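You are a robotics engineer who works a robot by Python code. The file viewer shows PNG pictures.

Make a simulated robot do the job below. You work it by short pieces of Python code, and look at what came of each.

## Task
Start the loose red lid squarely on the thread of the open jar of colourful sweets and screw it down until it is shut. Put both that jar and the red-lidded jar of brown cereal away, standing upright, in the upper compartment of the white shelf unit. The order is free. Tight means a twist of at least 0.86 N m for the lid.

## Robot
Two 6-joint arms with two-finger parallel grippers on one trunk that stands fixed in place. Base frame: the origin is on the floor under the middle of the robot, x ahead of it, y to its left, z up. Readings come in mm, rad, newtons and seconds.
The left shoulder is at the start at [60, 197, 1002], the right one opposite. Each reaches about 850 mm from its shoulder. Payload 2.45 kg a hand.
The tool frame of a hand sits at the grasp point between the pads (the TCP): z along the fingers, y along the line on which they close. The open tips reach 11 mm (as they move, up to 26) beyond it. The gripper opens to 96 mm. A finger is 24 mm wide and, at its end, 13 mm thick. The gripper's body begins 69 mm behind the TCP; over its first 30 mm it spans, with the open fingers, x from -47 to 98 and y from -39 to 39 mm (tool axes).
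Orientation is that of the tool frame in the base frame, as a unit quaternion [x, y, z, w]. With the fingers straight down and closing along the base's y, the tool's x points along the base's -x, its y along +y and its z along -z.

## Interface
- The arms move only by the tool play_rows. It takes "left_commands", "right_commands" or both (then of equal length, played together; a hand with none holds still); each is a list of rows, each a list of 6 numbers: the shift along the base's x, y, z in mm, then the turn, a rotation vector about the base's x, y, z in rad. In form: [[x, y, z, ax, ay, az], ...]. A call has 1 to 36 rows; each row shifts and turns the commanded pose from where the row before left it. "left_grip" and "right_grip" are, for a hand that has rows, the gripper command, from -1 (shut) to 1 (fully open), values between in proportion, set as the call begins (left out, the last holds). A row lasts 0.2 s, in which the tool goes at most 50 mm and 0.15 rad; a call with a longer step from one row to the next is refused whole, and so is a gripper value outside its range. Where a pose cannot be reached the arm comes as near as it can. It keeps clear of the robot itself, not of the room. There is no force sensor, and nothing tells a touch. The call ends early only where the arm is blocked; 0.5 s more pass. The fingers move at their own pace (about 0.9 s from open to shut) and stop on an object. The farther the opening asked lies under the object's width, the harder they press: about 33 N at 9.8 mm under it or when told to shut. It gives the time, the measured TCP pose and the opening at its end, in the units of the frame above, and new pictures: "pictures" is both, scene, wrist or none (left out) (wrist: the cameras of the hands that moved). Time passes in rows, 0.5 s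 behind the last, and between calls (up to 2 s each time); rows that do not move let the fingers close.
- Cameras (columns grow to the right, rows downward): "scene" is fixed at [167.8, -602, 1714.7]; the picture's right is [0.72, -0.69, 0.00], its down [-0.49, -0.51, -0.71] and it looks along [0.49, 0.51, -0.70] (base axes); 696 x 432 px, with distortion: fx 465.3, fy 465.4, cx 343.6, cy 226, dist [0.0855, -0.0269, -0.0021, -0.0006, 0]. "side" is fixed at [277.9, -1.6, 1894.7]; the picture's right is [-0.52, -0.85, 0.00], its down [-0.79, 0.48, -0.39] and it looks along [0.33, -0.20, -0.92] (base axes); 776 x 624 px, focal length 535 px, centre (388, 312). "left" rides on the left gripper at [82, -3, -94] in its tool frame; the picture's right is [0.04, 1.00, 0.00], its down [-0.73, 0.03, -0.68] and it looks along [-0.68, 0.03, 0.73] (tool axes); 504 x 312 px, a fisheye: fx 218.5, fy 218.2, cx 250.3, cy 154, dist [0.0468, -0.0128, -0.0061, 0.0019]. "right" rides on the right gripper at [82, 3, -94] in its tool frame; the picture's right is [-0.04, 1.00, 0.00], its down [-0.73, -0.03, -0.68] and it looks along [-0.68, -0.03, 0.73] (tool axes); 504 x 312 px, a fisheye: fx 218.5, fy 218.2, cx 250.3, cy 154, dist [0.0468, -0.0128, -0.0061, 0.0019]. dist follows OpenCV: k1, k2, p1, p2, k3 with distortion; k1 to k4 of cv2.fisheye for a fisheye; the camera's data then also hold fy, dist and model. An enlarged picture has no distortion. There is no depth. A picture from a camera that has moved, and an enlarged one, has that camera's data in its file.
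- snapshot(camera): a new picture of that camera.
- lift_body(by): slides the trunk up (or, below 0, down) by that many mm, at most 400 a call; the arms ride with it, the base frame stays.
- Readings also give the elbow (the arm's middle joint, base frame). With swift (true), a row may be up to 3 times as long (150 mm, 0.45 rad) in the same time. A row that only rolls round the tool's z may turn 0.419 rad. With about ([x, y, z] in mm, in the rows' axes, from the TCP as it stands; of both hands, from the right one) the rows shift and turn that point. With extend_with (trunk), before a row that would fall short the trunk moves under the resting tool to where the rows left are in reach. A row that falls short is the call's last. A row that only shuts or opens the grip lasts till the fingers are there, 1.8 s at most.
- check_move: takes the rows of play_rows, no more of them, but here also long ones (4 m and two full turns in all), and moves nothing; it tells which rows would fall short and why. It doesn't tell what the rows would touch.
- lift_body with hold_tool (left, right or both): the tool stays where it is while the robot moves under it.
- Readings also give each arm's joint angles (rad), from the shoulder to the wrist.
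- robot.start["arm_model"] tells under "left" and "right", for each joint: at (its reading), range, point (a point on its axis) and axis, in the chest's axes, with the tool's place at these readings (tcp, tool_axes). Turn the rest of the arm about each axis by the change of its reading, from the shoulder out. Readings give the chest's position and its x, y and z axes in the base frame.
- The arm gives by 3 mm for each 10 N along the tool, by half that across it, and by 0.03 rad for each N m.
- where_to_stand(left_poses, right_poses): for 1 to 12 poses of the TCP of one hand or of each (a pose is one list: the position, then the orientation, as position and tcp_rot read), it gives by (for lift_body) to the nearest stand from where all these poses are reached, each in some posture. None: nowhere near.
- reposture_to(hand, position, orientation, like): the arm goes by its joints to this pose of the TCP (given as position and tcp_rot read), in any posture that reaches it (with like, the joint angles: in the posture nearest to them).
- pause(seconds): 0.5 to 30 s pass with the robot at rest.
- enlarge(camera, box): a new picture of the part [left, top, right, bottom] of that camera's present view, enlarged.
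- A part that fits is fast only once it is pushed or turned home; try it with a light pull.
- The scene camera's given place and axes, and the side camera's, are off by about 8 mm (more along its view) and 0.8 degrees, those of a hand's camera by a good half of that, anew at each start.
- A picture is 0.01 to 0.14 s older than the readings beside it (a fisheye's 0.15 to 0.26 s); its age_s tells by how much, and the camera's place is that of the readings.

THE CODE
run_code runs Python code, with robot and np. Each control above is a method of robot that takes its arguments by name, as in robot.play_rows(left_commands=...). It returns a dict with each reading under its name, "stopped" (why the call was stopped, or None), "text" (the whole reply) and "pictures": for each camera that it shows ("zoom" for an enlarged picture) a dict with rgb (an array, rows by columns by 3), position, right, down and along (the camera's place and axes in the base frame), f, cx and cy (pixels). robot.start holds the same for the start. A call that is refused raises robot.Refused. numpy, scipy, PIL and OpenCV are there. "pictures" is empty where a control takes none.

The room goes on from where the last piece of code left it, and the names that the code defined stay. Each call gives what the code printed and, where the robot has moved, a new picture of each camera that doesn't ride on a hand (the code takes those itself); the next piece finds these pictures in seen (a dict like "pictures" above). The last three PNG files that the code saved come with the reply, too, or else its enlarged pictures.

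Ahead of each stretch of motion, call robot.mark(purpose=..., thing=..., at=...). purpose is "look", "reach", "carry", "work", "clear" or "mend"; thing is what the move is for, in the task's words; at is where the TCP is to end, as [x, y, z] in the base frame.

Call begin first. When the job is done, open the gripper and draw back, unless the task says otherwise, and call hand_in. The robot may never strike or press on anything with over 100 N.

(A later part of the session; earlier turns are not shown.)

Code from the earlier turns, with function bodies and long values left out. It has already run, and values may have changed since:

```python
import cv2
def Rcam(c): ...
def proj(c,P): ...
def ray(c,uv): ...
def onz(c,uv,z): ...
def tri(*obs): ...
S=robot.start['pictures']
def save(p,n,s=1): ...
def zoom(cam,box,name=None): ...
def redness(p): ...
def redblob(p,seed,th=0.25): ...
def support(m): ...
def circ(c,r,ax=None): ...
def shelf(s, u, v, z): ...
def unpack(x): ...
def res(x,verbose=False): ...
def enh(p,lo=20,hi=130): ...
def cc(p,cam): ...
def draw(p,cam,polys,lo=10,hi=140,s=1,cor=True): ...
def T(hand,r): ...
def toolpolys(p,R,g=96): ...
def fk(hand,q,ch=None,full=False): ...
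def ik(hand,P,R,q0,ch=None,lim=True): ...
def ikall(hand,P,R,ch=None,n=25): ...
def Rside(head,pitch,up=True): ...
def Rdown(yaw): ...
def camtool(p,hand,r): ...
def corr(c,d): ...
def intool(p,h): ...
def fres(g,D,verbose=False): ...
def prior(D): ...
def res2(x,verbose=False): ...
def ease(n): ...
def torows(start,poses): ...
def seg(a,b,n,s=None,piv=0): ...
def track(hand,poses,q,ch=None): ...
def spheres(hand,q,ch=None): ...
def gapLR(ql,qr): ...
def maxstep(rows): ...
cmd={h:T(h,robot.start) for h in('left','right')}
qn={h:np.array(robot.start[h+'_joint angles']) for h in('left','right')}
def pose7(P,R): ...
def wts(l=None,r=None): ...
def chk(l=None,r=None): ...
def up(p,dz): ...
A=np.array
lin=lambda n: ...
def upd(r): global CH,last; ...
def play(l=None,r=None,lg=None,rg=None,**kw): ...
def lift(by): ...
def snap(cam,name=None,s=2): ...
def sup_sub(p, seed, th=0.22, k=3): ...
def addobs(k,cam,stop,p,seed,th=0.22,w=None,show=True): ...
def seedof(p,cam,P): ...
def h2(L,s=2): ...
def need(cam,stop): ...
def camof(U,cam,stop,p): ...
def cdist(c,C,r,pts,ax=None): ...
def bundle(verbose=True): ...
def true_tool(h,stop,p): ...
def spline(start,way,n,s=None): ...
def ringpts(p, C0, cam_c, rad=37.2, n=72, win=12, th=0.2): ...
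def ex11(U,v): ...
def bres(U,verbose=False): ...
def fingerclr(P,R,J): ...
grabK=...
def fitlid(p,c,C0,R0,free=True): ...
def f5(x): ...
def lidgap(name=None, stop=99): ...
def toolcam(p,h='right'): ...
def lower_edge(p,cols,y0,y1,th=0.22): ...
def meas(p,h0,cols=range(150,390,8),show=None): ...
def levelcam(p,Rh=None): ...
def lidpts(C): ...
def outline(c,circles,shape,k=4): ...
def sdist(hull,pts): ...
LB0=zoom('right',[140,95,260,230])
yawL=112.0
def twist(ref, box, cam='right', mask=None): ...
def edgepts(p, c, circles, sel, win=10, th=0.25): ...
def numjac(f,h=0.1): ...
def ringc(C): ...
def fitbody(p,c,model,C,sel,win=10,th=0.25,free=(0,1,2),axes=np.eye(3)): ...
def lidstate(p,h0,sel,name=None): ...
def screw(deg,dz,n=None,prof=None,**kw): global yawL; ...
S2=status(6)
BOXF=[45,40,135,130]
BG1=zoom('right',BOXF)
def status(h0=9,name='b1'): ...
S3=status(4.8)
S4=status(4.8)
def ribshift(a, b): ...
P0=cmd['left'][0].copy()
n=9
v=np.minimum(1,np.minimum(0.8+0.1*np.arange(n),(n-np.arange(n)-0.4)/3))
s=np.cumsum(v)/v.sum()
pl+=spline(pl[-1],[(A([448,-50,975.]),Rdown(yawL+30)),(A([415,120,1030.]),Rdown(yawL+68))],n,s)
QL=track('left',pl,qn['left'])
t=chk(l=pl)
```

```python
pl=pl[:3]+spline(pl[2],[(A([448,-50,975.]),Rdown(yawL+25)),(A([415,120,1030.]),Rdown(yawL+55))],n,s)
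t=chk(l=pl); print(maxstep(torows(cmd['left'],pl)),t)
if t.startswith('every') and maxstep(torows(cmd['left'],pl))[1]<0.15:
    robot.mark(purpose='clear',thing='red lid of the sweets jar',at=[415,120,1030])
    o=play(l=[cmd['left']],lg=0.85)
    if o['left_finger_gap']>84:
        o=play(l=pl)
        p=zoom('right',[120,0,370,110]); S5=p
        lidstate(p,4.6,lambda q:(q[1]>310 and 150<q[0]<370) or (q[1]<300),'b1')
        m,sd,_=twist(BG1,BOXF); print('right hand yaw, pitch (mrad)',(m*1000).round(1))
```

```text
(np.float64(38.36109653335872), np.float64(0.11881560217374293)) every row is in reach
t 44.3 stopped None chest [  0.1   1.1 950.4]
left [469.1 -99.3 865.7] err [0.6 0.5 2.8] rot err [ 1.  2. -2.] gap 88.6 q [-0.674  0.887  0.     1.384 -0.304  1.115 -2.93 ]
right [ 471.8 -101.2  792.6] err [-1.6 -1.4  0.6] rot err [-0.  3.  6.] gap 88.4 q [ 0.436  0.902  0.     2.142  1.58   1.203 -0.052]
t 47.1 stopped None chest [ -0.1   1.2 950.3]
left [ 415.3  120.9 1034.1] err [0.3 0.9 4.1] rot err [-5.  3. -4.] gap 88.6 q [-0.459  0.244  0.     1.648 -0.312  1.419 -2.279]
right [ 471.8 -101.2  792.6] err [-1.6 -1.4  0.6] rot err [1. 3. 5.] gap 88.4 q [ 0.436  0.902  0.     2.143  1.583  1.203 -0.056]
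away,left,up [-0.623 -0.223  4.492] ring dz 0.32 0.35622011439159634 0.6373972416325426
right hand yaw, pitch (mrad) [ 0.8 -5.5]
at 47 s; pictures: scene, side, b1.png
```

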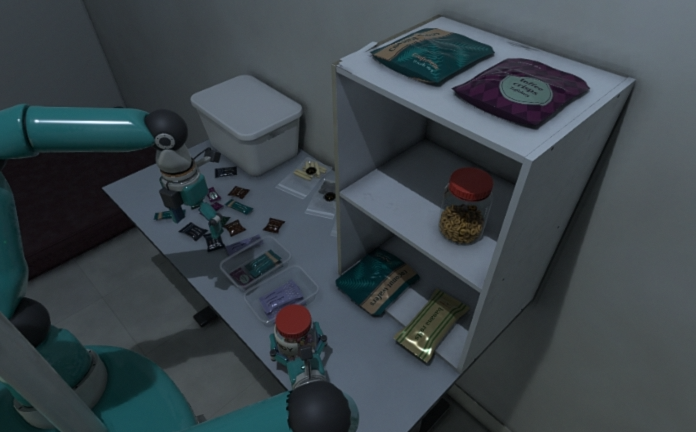

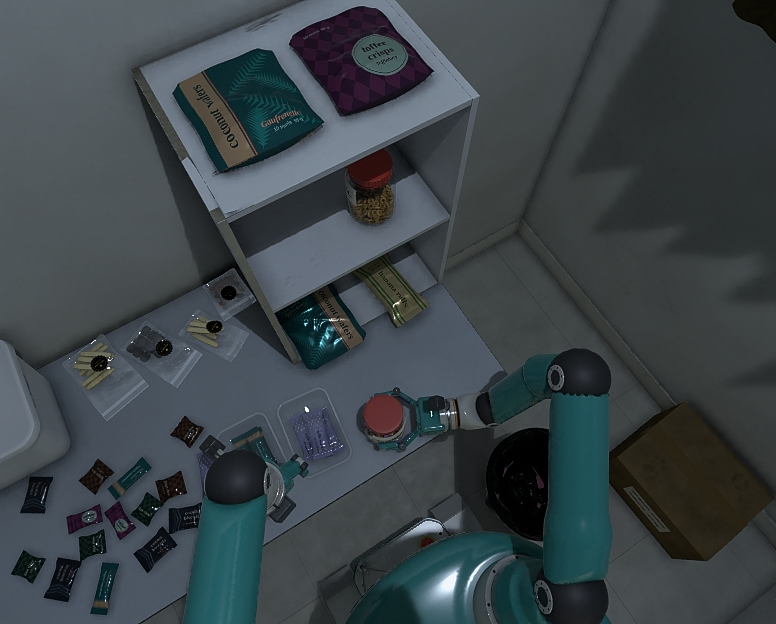

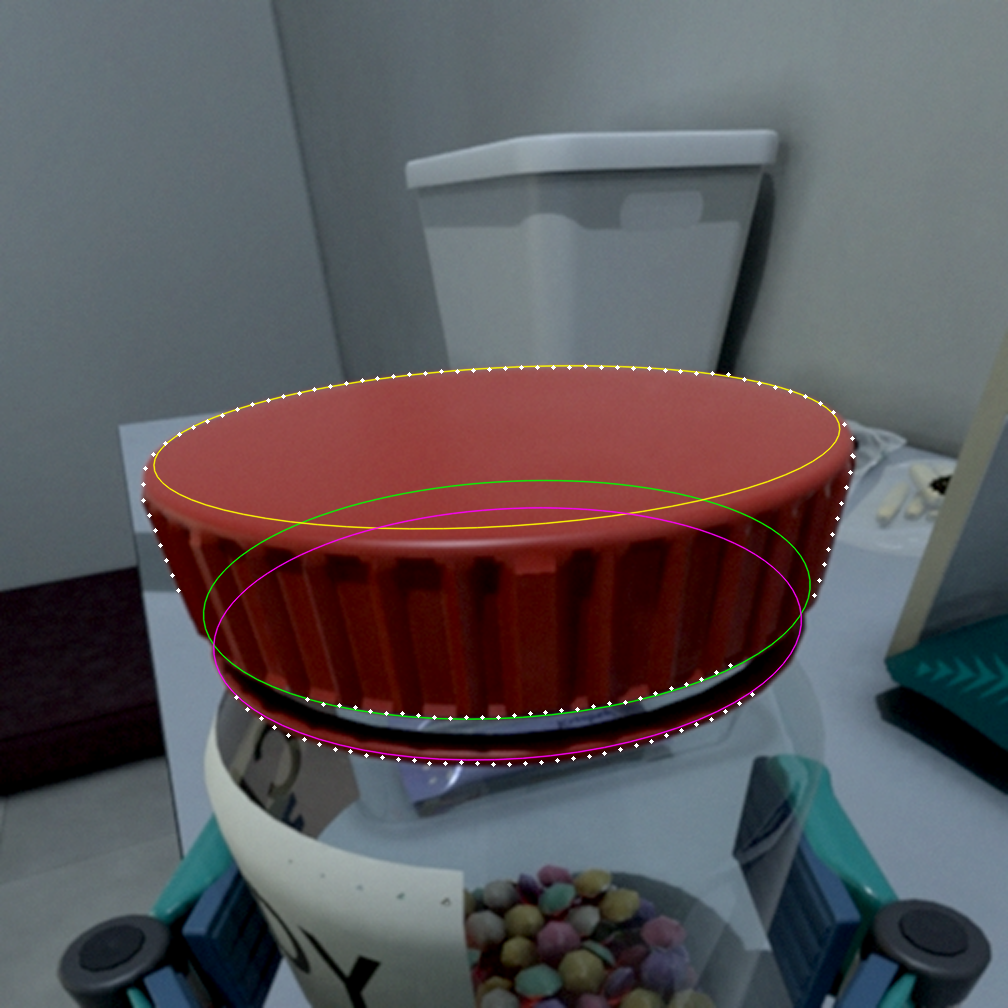

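```python
Rs2=Rside(25,3); hd2=A([np.cos(np.radians(25)),np.sin(np.radians(25)),0]); placeK=A([793,-108,grabK[0][2]+300.3])
P0=cmd['right'][0]
way=[(P0+[2,-4,40],Rside(62,3)),(A([510,-140,960.]),Rside(47,3)),(A([570,-165,1085.]),Rside(33,3)),(A([650,-155,1121.]),Rside(26,3)),(A([745,-124,1117.]),Rs2),(placeK+[-4,-1.5,12],Rs2)]
pr=spline(cmd['right'],way,23)+[(placeK+[0,0,6],Rs2),(placeK+[0,0,2.3],Rs2),(placeK,Rs2)]
QR=track('right',pr,qn['right'])
for (P,R),q in zip(pr,QR):
    k=P+R@A([0,66,-30]); print(P.round(),'jar front',round(P[0]+46),'bottom',round(P[2]-64),'to cereal',round(np.hypot(k[0]-790,k[1]+270)-45),q.round(2),gapLR(qn['left'],q)[0].round())
t=chk(r=pr); print(maxstep(torows(cmd['right'],pr)),t)
```

```text
[ 473. -100.  795.] jar front 519 bottom 731 to cereal 249 [ 0.43  0.9   0.    2.14  1.59  1.2  -0.06  0.  ] 244.0
[ 474. -101.  806.] jar front 520 bottom 742 to cereal 248 [ 0.43  0.87  0.    2.16  1.6   1.2  -0.05  0.  ] 236.0
[ 475. -103.  822.] jar front 521 bottom 758 to cereal 247 [ 0.41  0.82  0.    2.19  1.62  1.2  -0.03  0.  ] 222.0
[ 477. -106.  845.] jar front 523 bottom 781 to cereal 245 [ 0.4   0.75  0.    2.23  1.66  1.2  -0.01  0.  ] 205.0
[ 482. -112.  872.] jar front 528 bottom 808 to cereal 240 [0.38 0.66 0.   2.27 1.72 1.19 0.02 0.  ] 187.0
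[ 489. -119.  898.] jar front 535 bottom 834 to cereal 234 [0.36 0.58 0.   2.3  1.78 1.17 0.06 0.  ] 173.0
[ 498. -128.  923.] jar front 544 bottom 859 to cereal 226 [0.33 0.5  0.   2.31 1.83 1.14 0.11 0.  ] 163.0
[ 506. -136.  949.] jar front 552 bottom 885 to cereal 218 [0.31 0.42 0.   2.31 1.87 1.11 0.17 0.  ] 157.0
[ 515. -145.  976.] jar front 561 bottom 912 to cereal 211 [0.28 0.34 0.   2.3  1.91 1.06 0.23 0.  ] 154.0
[ 524. -152. 1004.] jar front 570 bottom 940 to cereal 204 [0.25 0.27 0.   2.28 1.95 1.   0.3  0.  ] 155.0
[ 534. -158. 1031.] jar front 580 bottom 967 to cereal 196 [0.21 0.21 0.   2.25 1.99 0.92 0.36 0.  ] 159.0
[ 547. -162. 1056.] jar front 593 bottom 992 to cereal 186 [0.17 0.17 0.   2.21 2.02 0.84 0.41 0.  ] 164.0
[ 564. -165. 1079.] jar front 610 bottom 1015 to cereal 172 [0.12 0.16 0.   2.14 2.07 0.76 0.44 0.  ] 173.0
[ 586. -165. 1097.] jar front 632 bottom 1033 to cereal 153 [0.07 0.17 0.   2.06 2.12 0.67 0.46 0.  ] 182.0
[ 612. -162. 1111.] jar front 658 bottom 1047 to cereal 131 [0.03 0.21 0.   1.97 2.17 0.6  0.45 0.  ] 194.0
[ 641. -157. 1119.] jar front 687 bottom 1055 to cereal 106 [-0.01  0.27  0.    1.87  2.24  0.53  0.42  0.  ] 208.0
[ 672. -149. 1124.] jar front 718 bottom 1060 to cereal 81 [-0.04  0.36  0.    1.74  2.26  0.47  0.43  0.  ] 224.0
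[ 704. -138. 1123.] jar front 750 bottom 1059 to cereal 58 [-0.06  0.45  0.    1.61  2.24  0.43  0.47  0.  ] 238.0
[ 735. -127. 1119.] jar front 781 bottom 1055 to cereal 44 [-0.08  0.55  0.    1.47  2.2   0.39  0.51  0.  ] 234.0
[ 759. -119. 1113.] jar front 805 bottom 1049 to cereal 39 [-0.09  0.63  0.    1.36  2.15  0.37  0.57  0.  ] 229.0
[ 776. -114. 1109.] jar front 822 bottom 1045 to cereal 40 [-0.09  0.69  0.    1.27  2.1   0.35  0.63  0.  ] 226.0
[ 786. -111. 1105.] jar front 832 bottom 1041 to cereal 42 [-0.09  0.73  0.    1.21  2.05  0.34  0.68  0.  ] 224.0
[ 789. -110. 1104.] jar front 835 bottom 1040 to cereal 43 [-0.09  0.74  0.    1.19  2.04  0.33  0.7   0.  ] 223.0
[ 793. -108. 1098.] jar front 839 bottom 1034 to cereal 45 [-0.09  0.76  0.    1.18  2.05  0.34  0.69  0.  ] 221.0
[ 793. -108. 1095.] jar front 839 bottom 1031 to cereal 45 [-0.09  0.76  0.    1.18  2.07  0.34  0.66  0.  ] 220.0
[ 793. -108. 1092.] jar front 839 bottom 1028 to cereal 45 [-0.09  0.76  0.    1.19  2.08  0.35  0.65  0.  ] 220.0
(np.float64(33.36234826182525), np.float64(0.05406556625952753)) every row is in reach
at 47 s; pictures: scene, side
```

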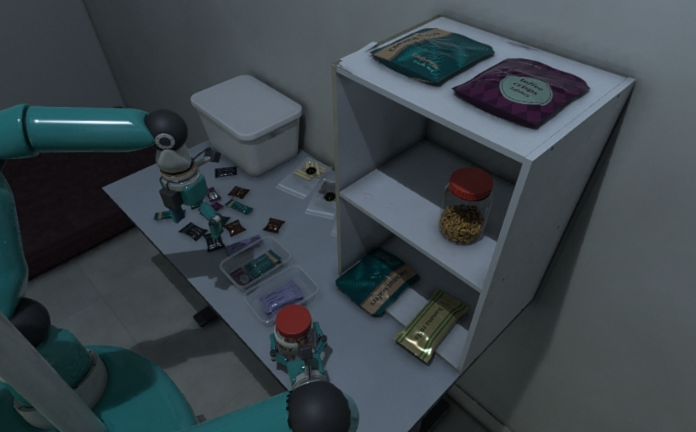

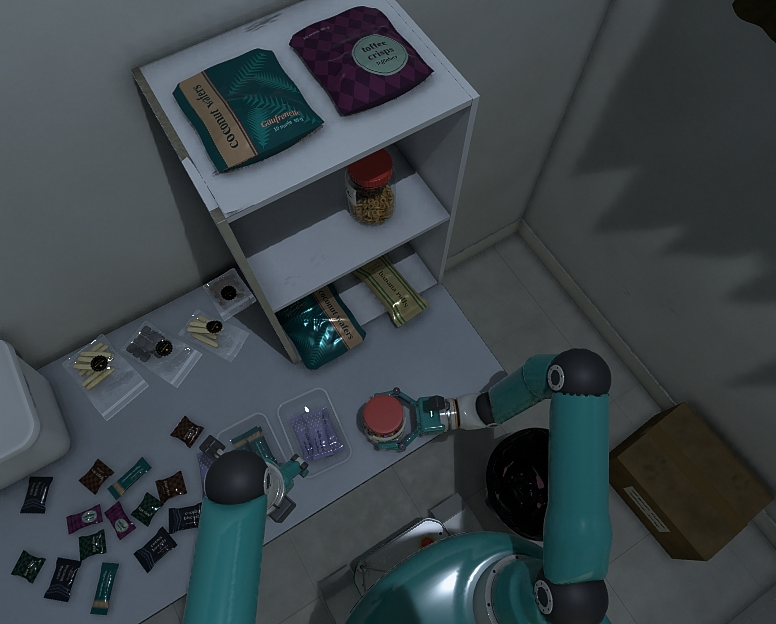

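```python
robot.mark(purpose='carry',thing='shut jar of colourful sweets to the upper compartment',at=[793,-108,1093])
o=play(r=pr); R20=snap('right','r20'); R20a=zoom('right',[120,0,370,110])
SD=zoom('side',[230,130,450,320]); save(enh(SD,10,140),'b1',1.2)
```

```text
t 52.6 stopped None chest [  0.3   1.1 950.4]
left [ 417.6  119.  1033.5] err [ 2.6 -1.   3.5] rot err [-3.  4. -6.] gap 88.6 q [-0.463  0.244  0.     1.648 -0.312  1.421 -2.279]
right [ 791.3 -108.5 1094.3] err [-1.7 -0.5  2. ] rot err [ 3. -2.  0.] gap 88.4 q [-0.091  0.75   0.     1.199  2.084  0.347  0.649]
at 53 s; pictures: scene, side, r20.png, b1.png
```

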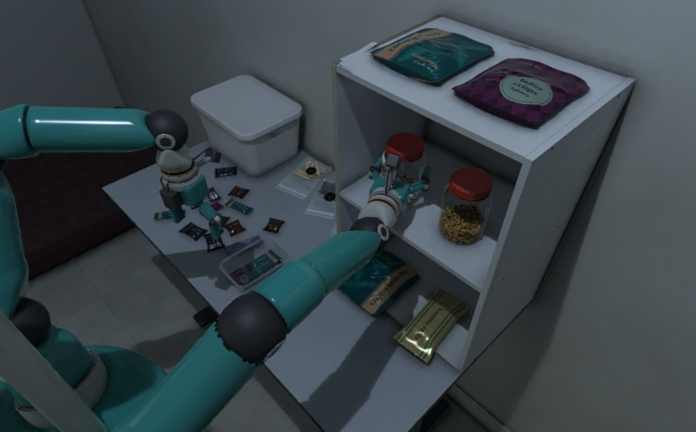

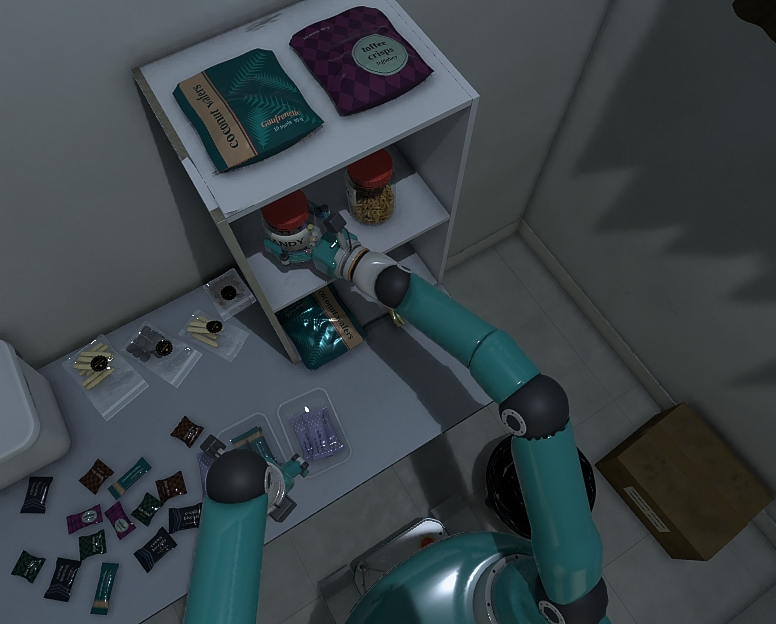

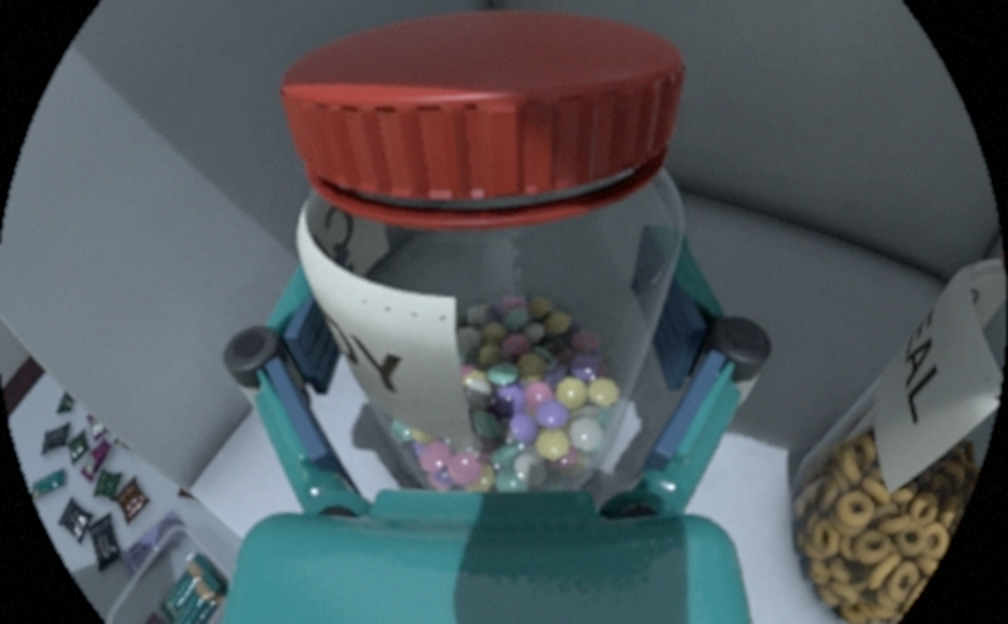

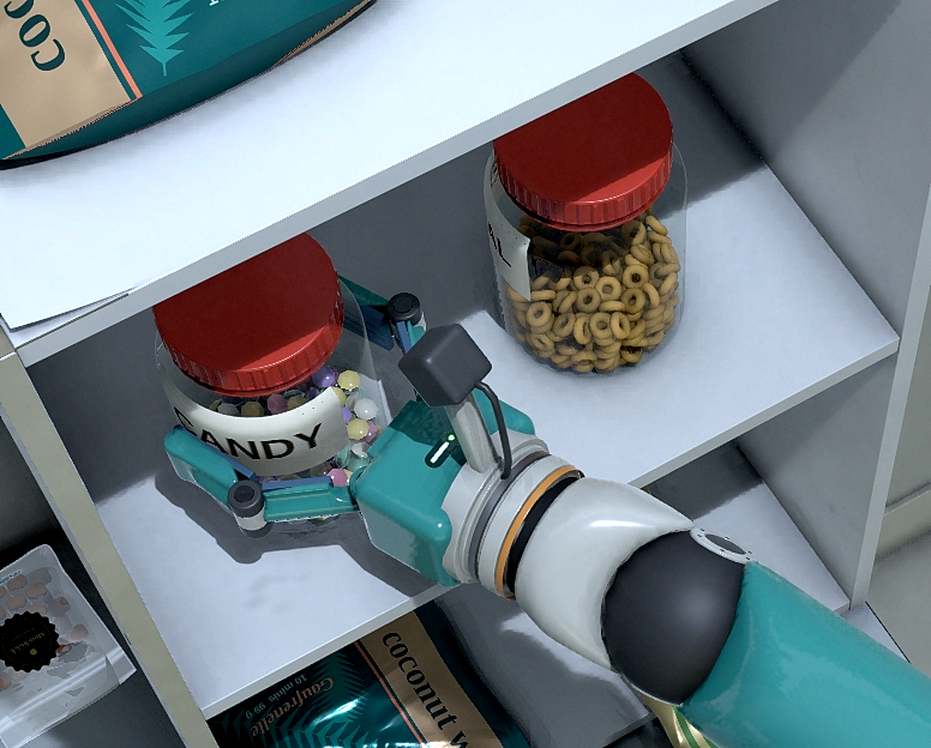

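```python
pr=[(placeK-hd2*d,Rs2) for d in(4,14,30,52,82,118,156,190,214,224)]
t=chk(r=pr); print(t)
robot.mark(purpose='clear',thing='jar of colourful sweets',at=[float(v) for v in pr[-1][0]])
o=play(r=[cmd['right']],rg=1)
R21a=zoom('right',[120,0,370,110])
print('jar shift on release (px)',cv2.phaseCorrelate(R20a['rgb'][150:400,60:440,0].astype(float),R21a['rgb'][150:400,60:440,0].astype(float)))
if o['right_finger_gap']>94 and t.startswith('every'):
    o=play(r=pr)
    F1=zoom('right',[170,0,440,140]); save(enh(F1,10,160),'b1',1.8)
    F2=zoom('scene',[340,110,520,270]); save(enh(F2,5,130),'b2',1.5)
    # before and after, side camera
    F3=robot.snapshot(camera='side')['pictures']['side']
    save(np.hstack([enh(S['side'],10,150),enh(F3,10,150)]),'b3')
```

```text
every row is in reach
t 53.3 stopped None chest [  0.2   1.1 950.3]
left [ 417.4  119.  1033.4] err [ 2.4 -1.   3.4] rot err [-3.  4. -6.] gap 88.6 q [-0.463  0.244  0.     1.648 -0.312  1.421 -2.279]
right [ 789.8 -109.  1092. ] err [-3.2 -1.  -0.3] rot err [3. 0. 0.] gap 95.9 q [-0.091  0.749  0.     1.206  2.091  0.349  0.642]
jar shift on release (px) ((-1.2159022487502114, -5.426590581488625), 0.6692687998301431)
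t 55.7 stopped None chest [  0.1   1.1 950.3]
left [ 417.2  119.  1033.5] err [ 2.2 -1.   3.5] rot err [-3.  4. -6.] gap 88.6 q [-0.463  0.244  0.     1.648 -0.312  1.421 -2.279]
right [ 587.  -204.2 1094.3] err [-3.  -1.5  2. ] rot err [ 5. -2.  1.] gap 95.9 q [0.122 0.14  0.    2.089 2.218 0.656 0.38 ]
at 56 s; pictures: scene, side, b1.png, b2.png, b3.png
```

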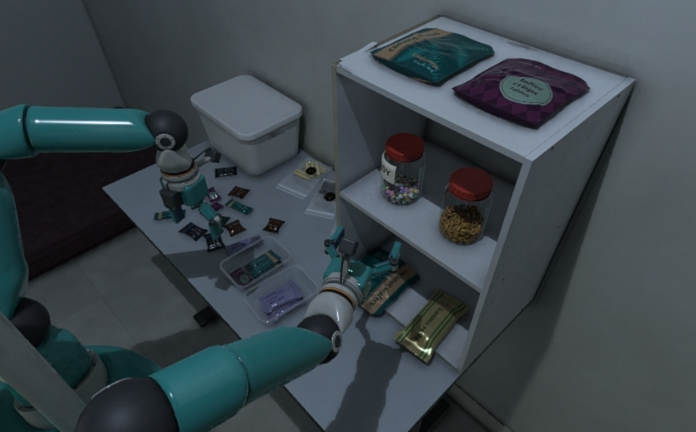

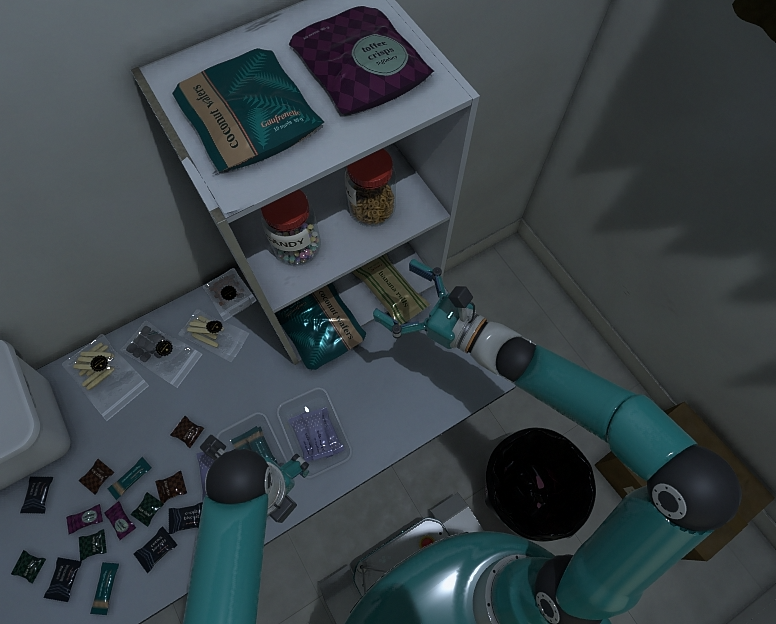

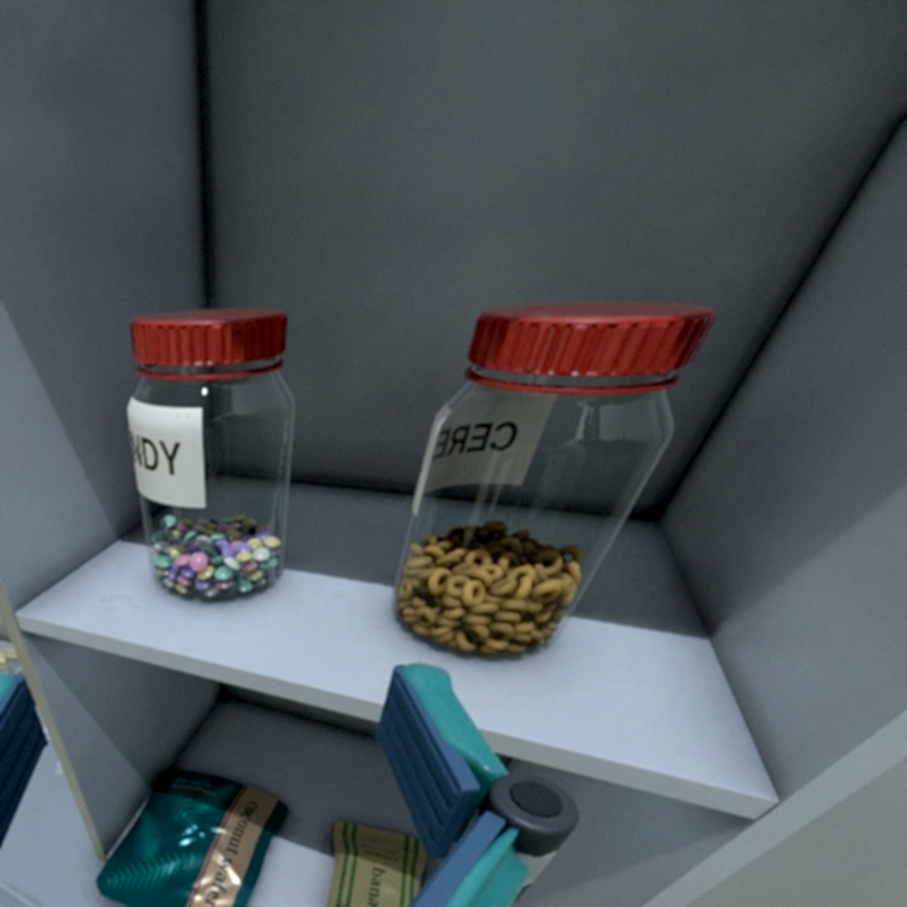

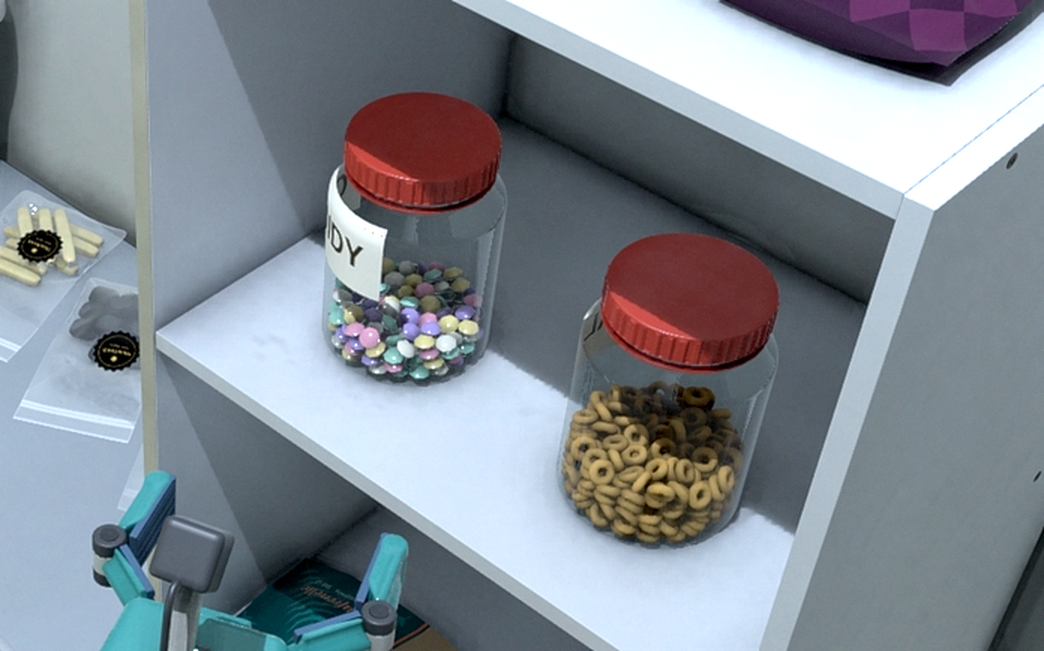

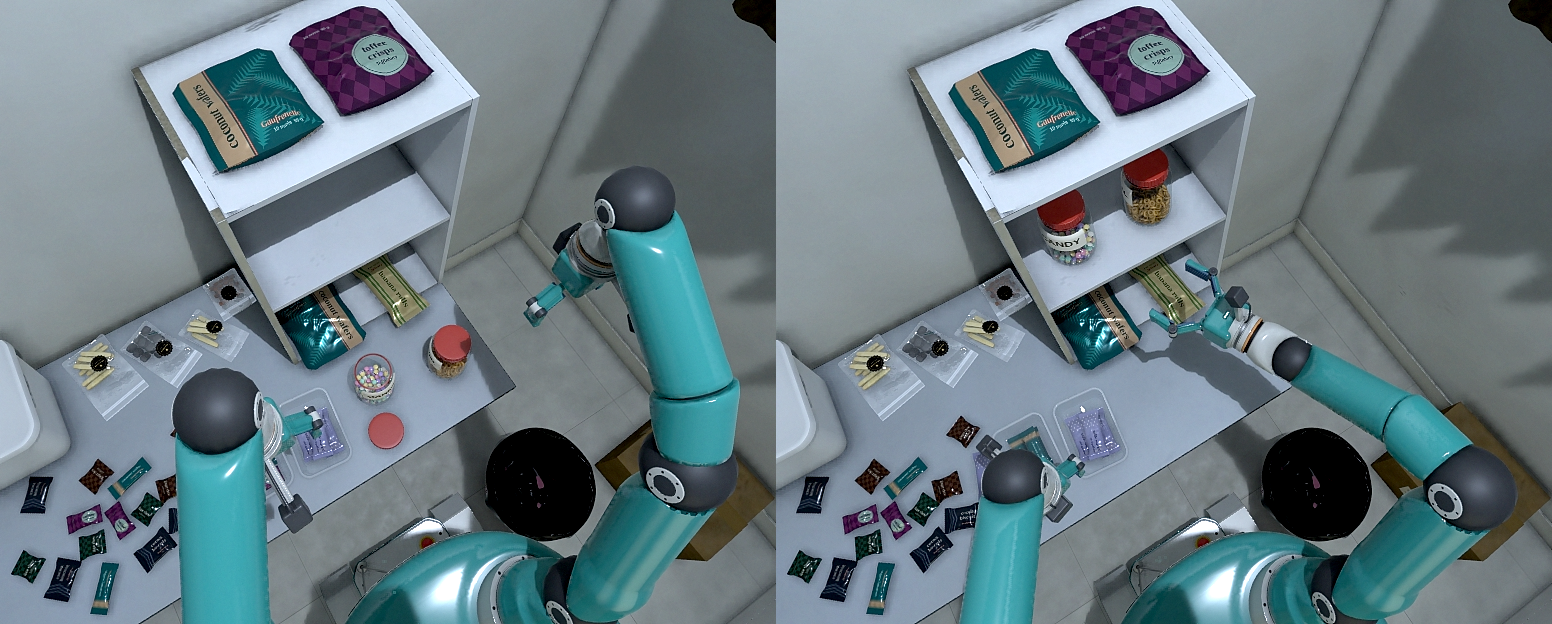

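Request:
hand_in()

```text
Handed in.
```

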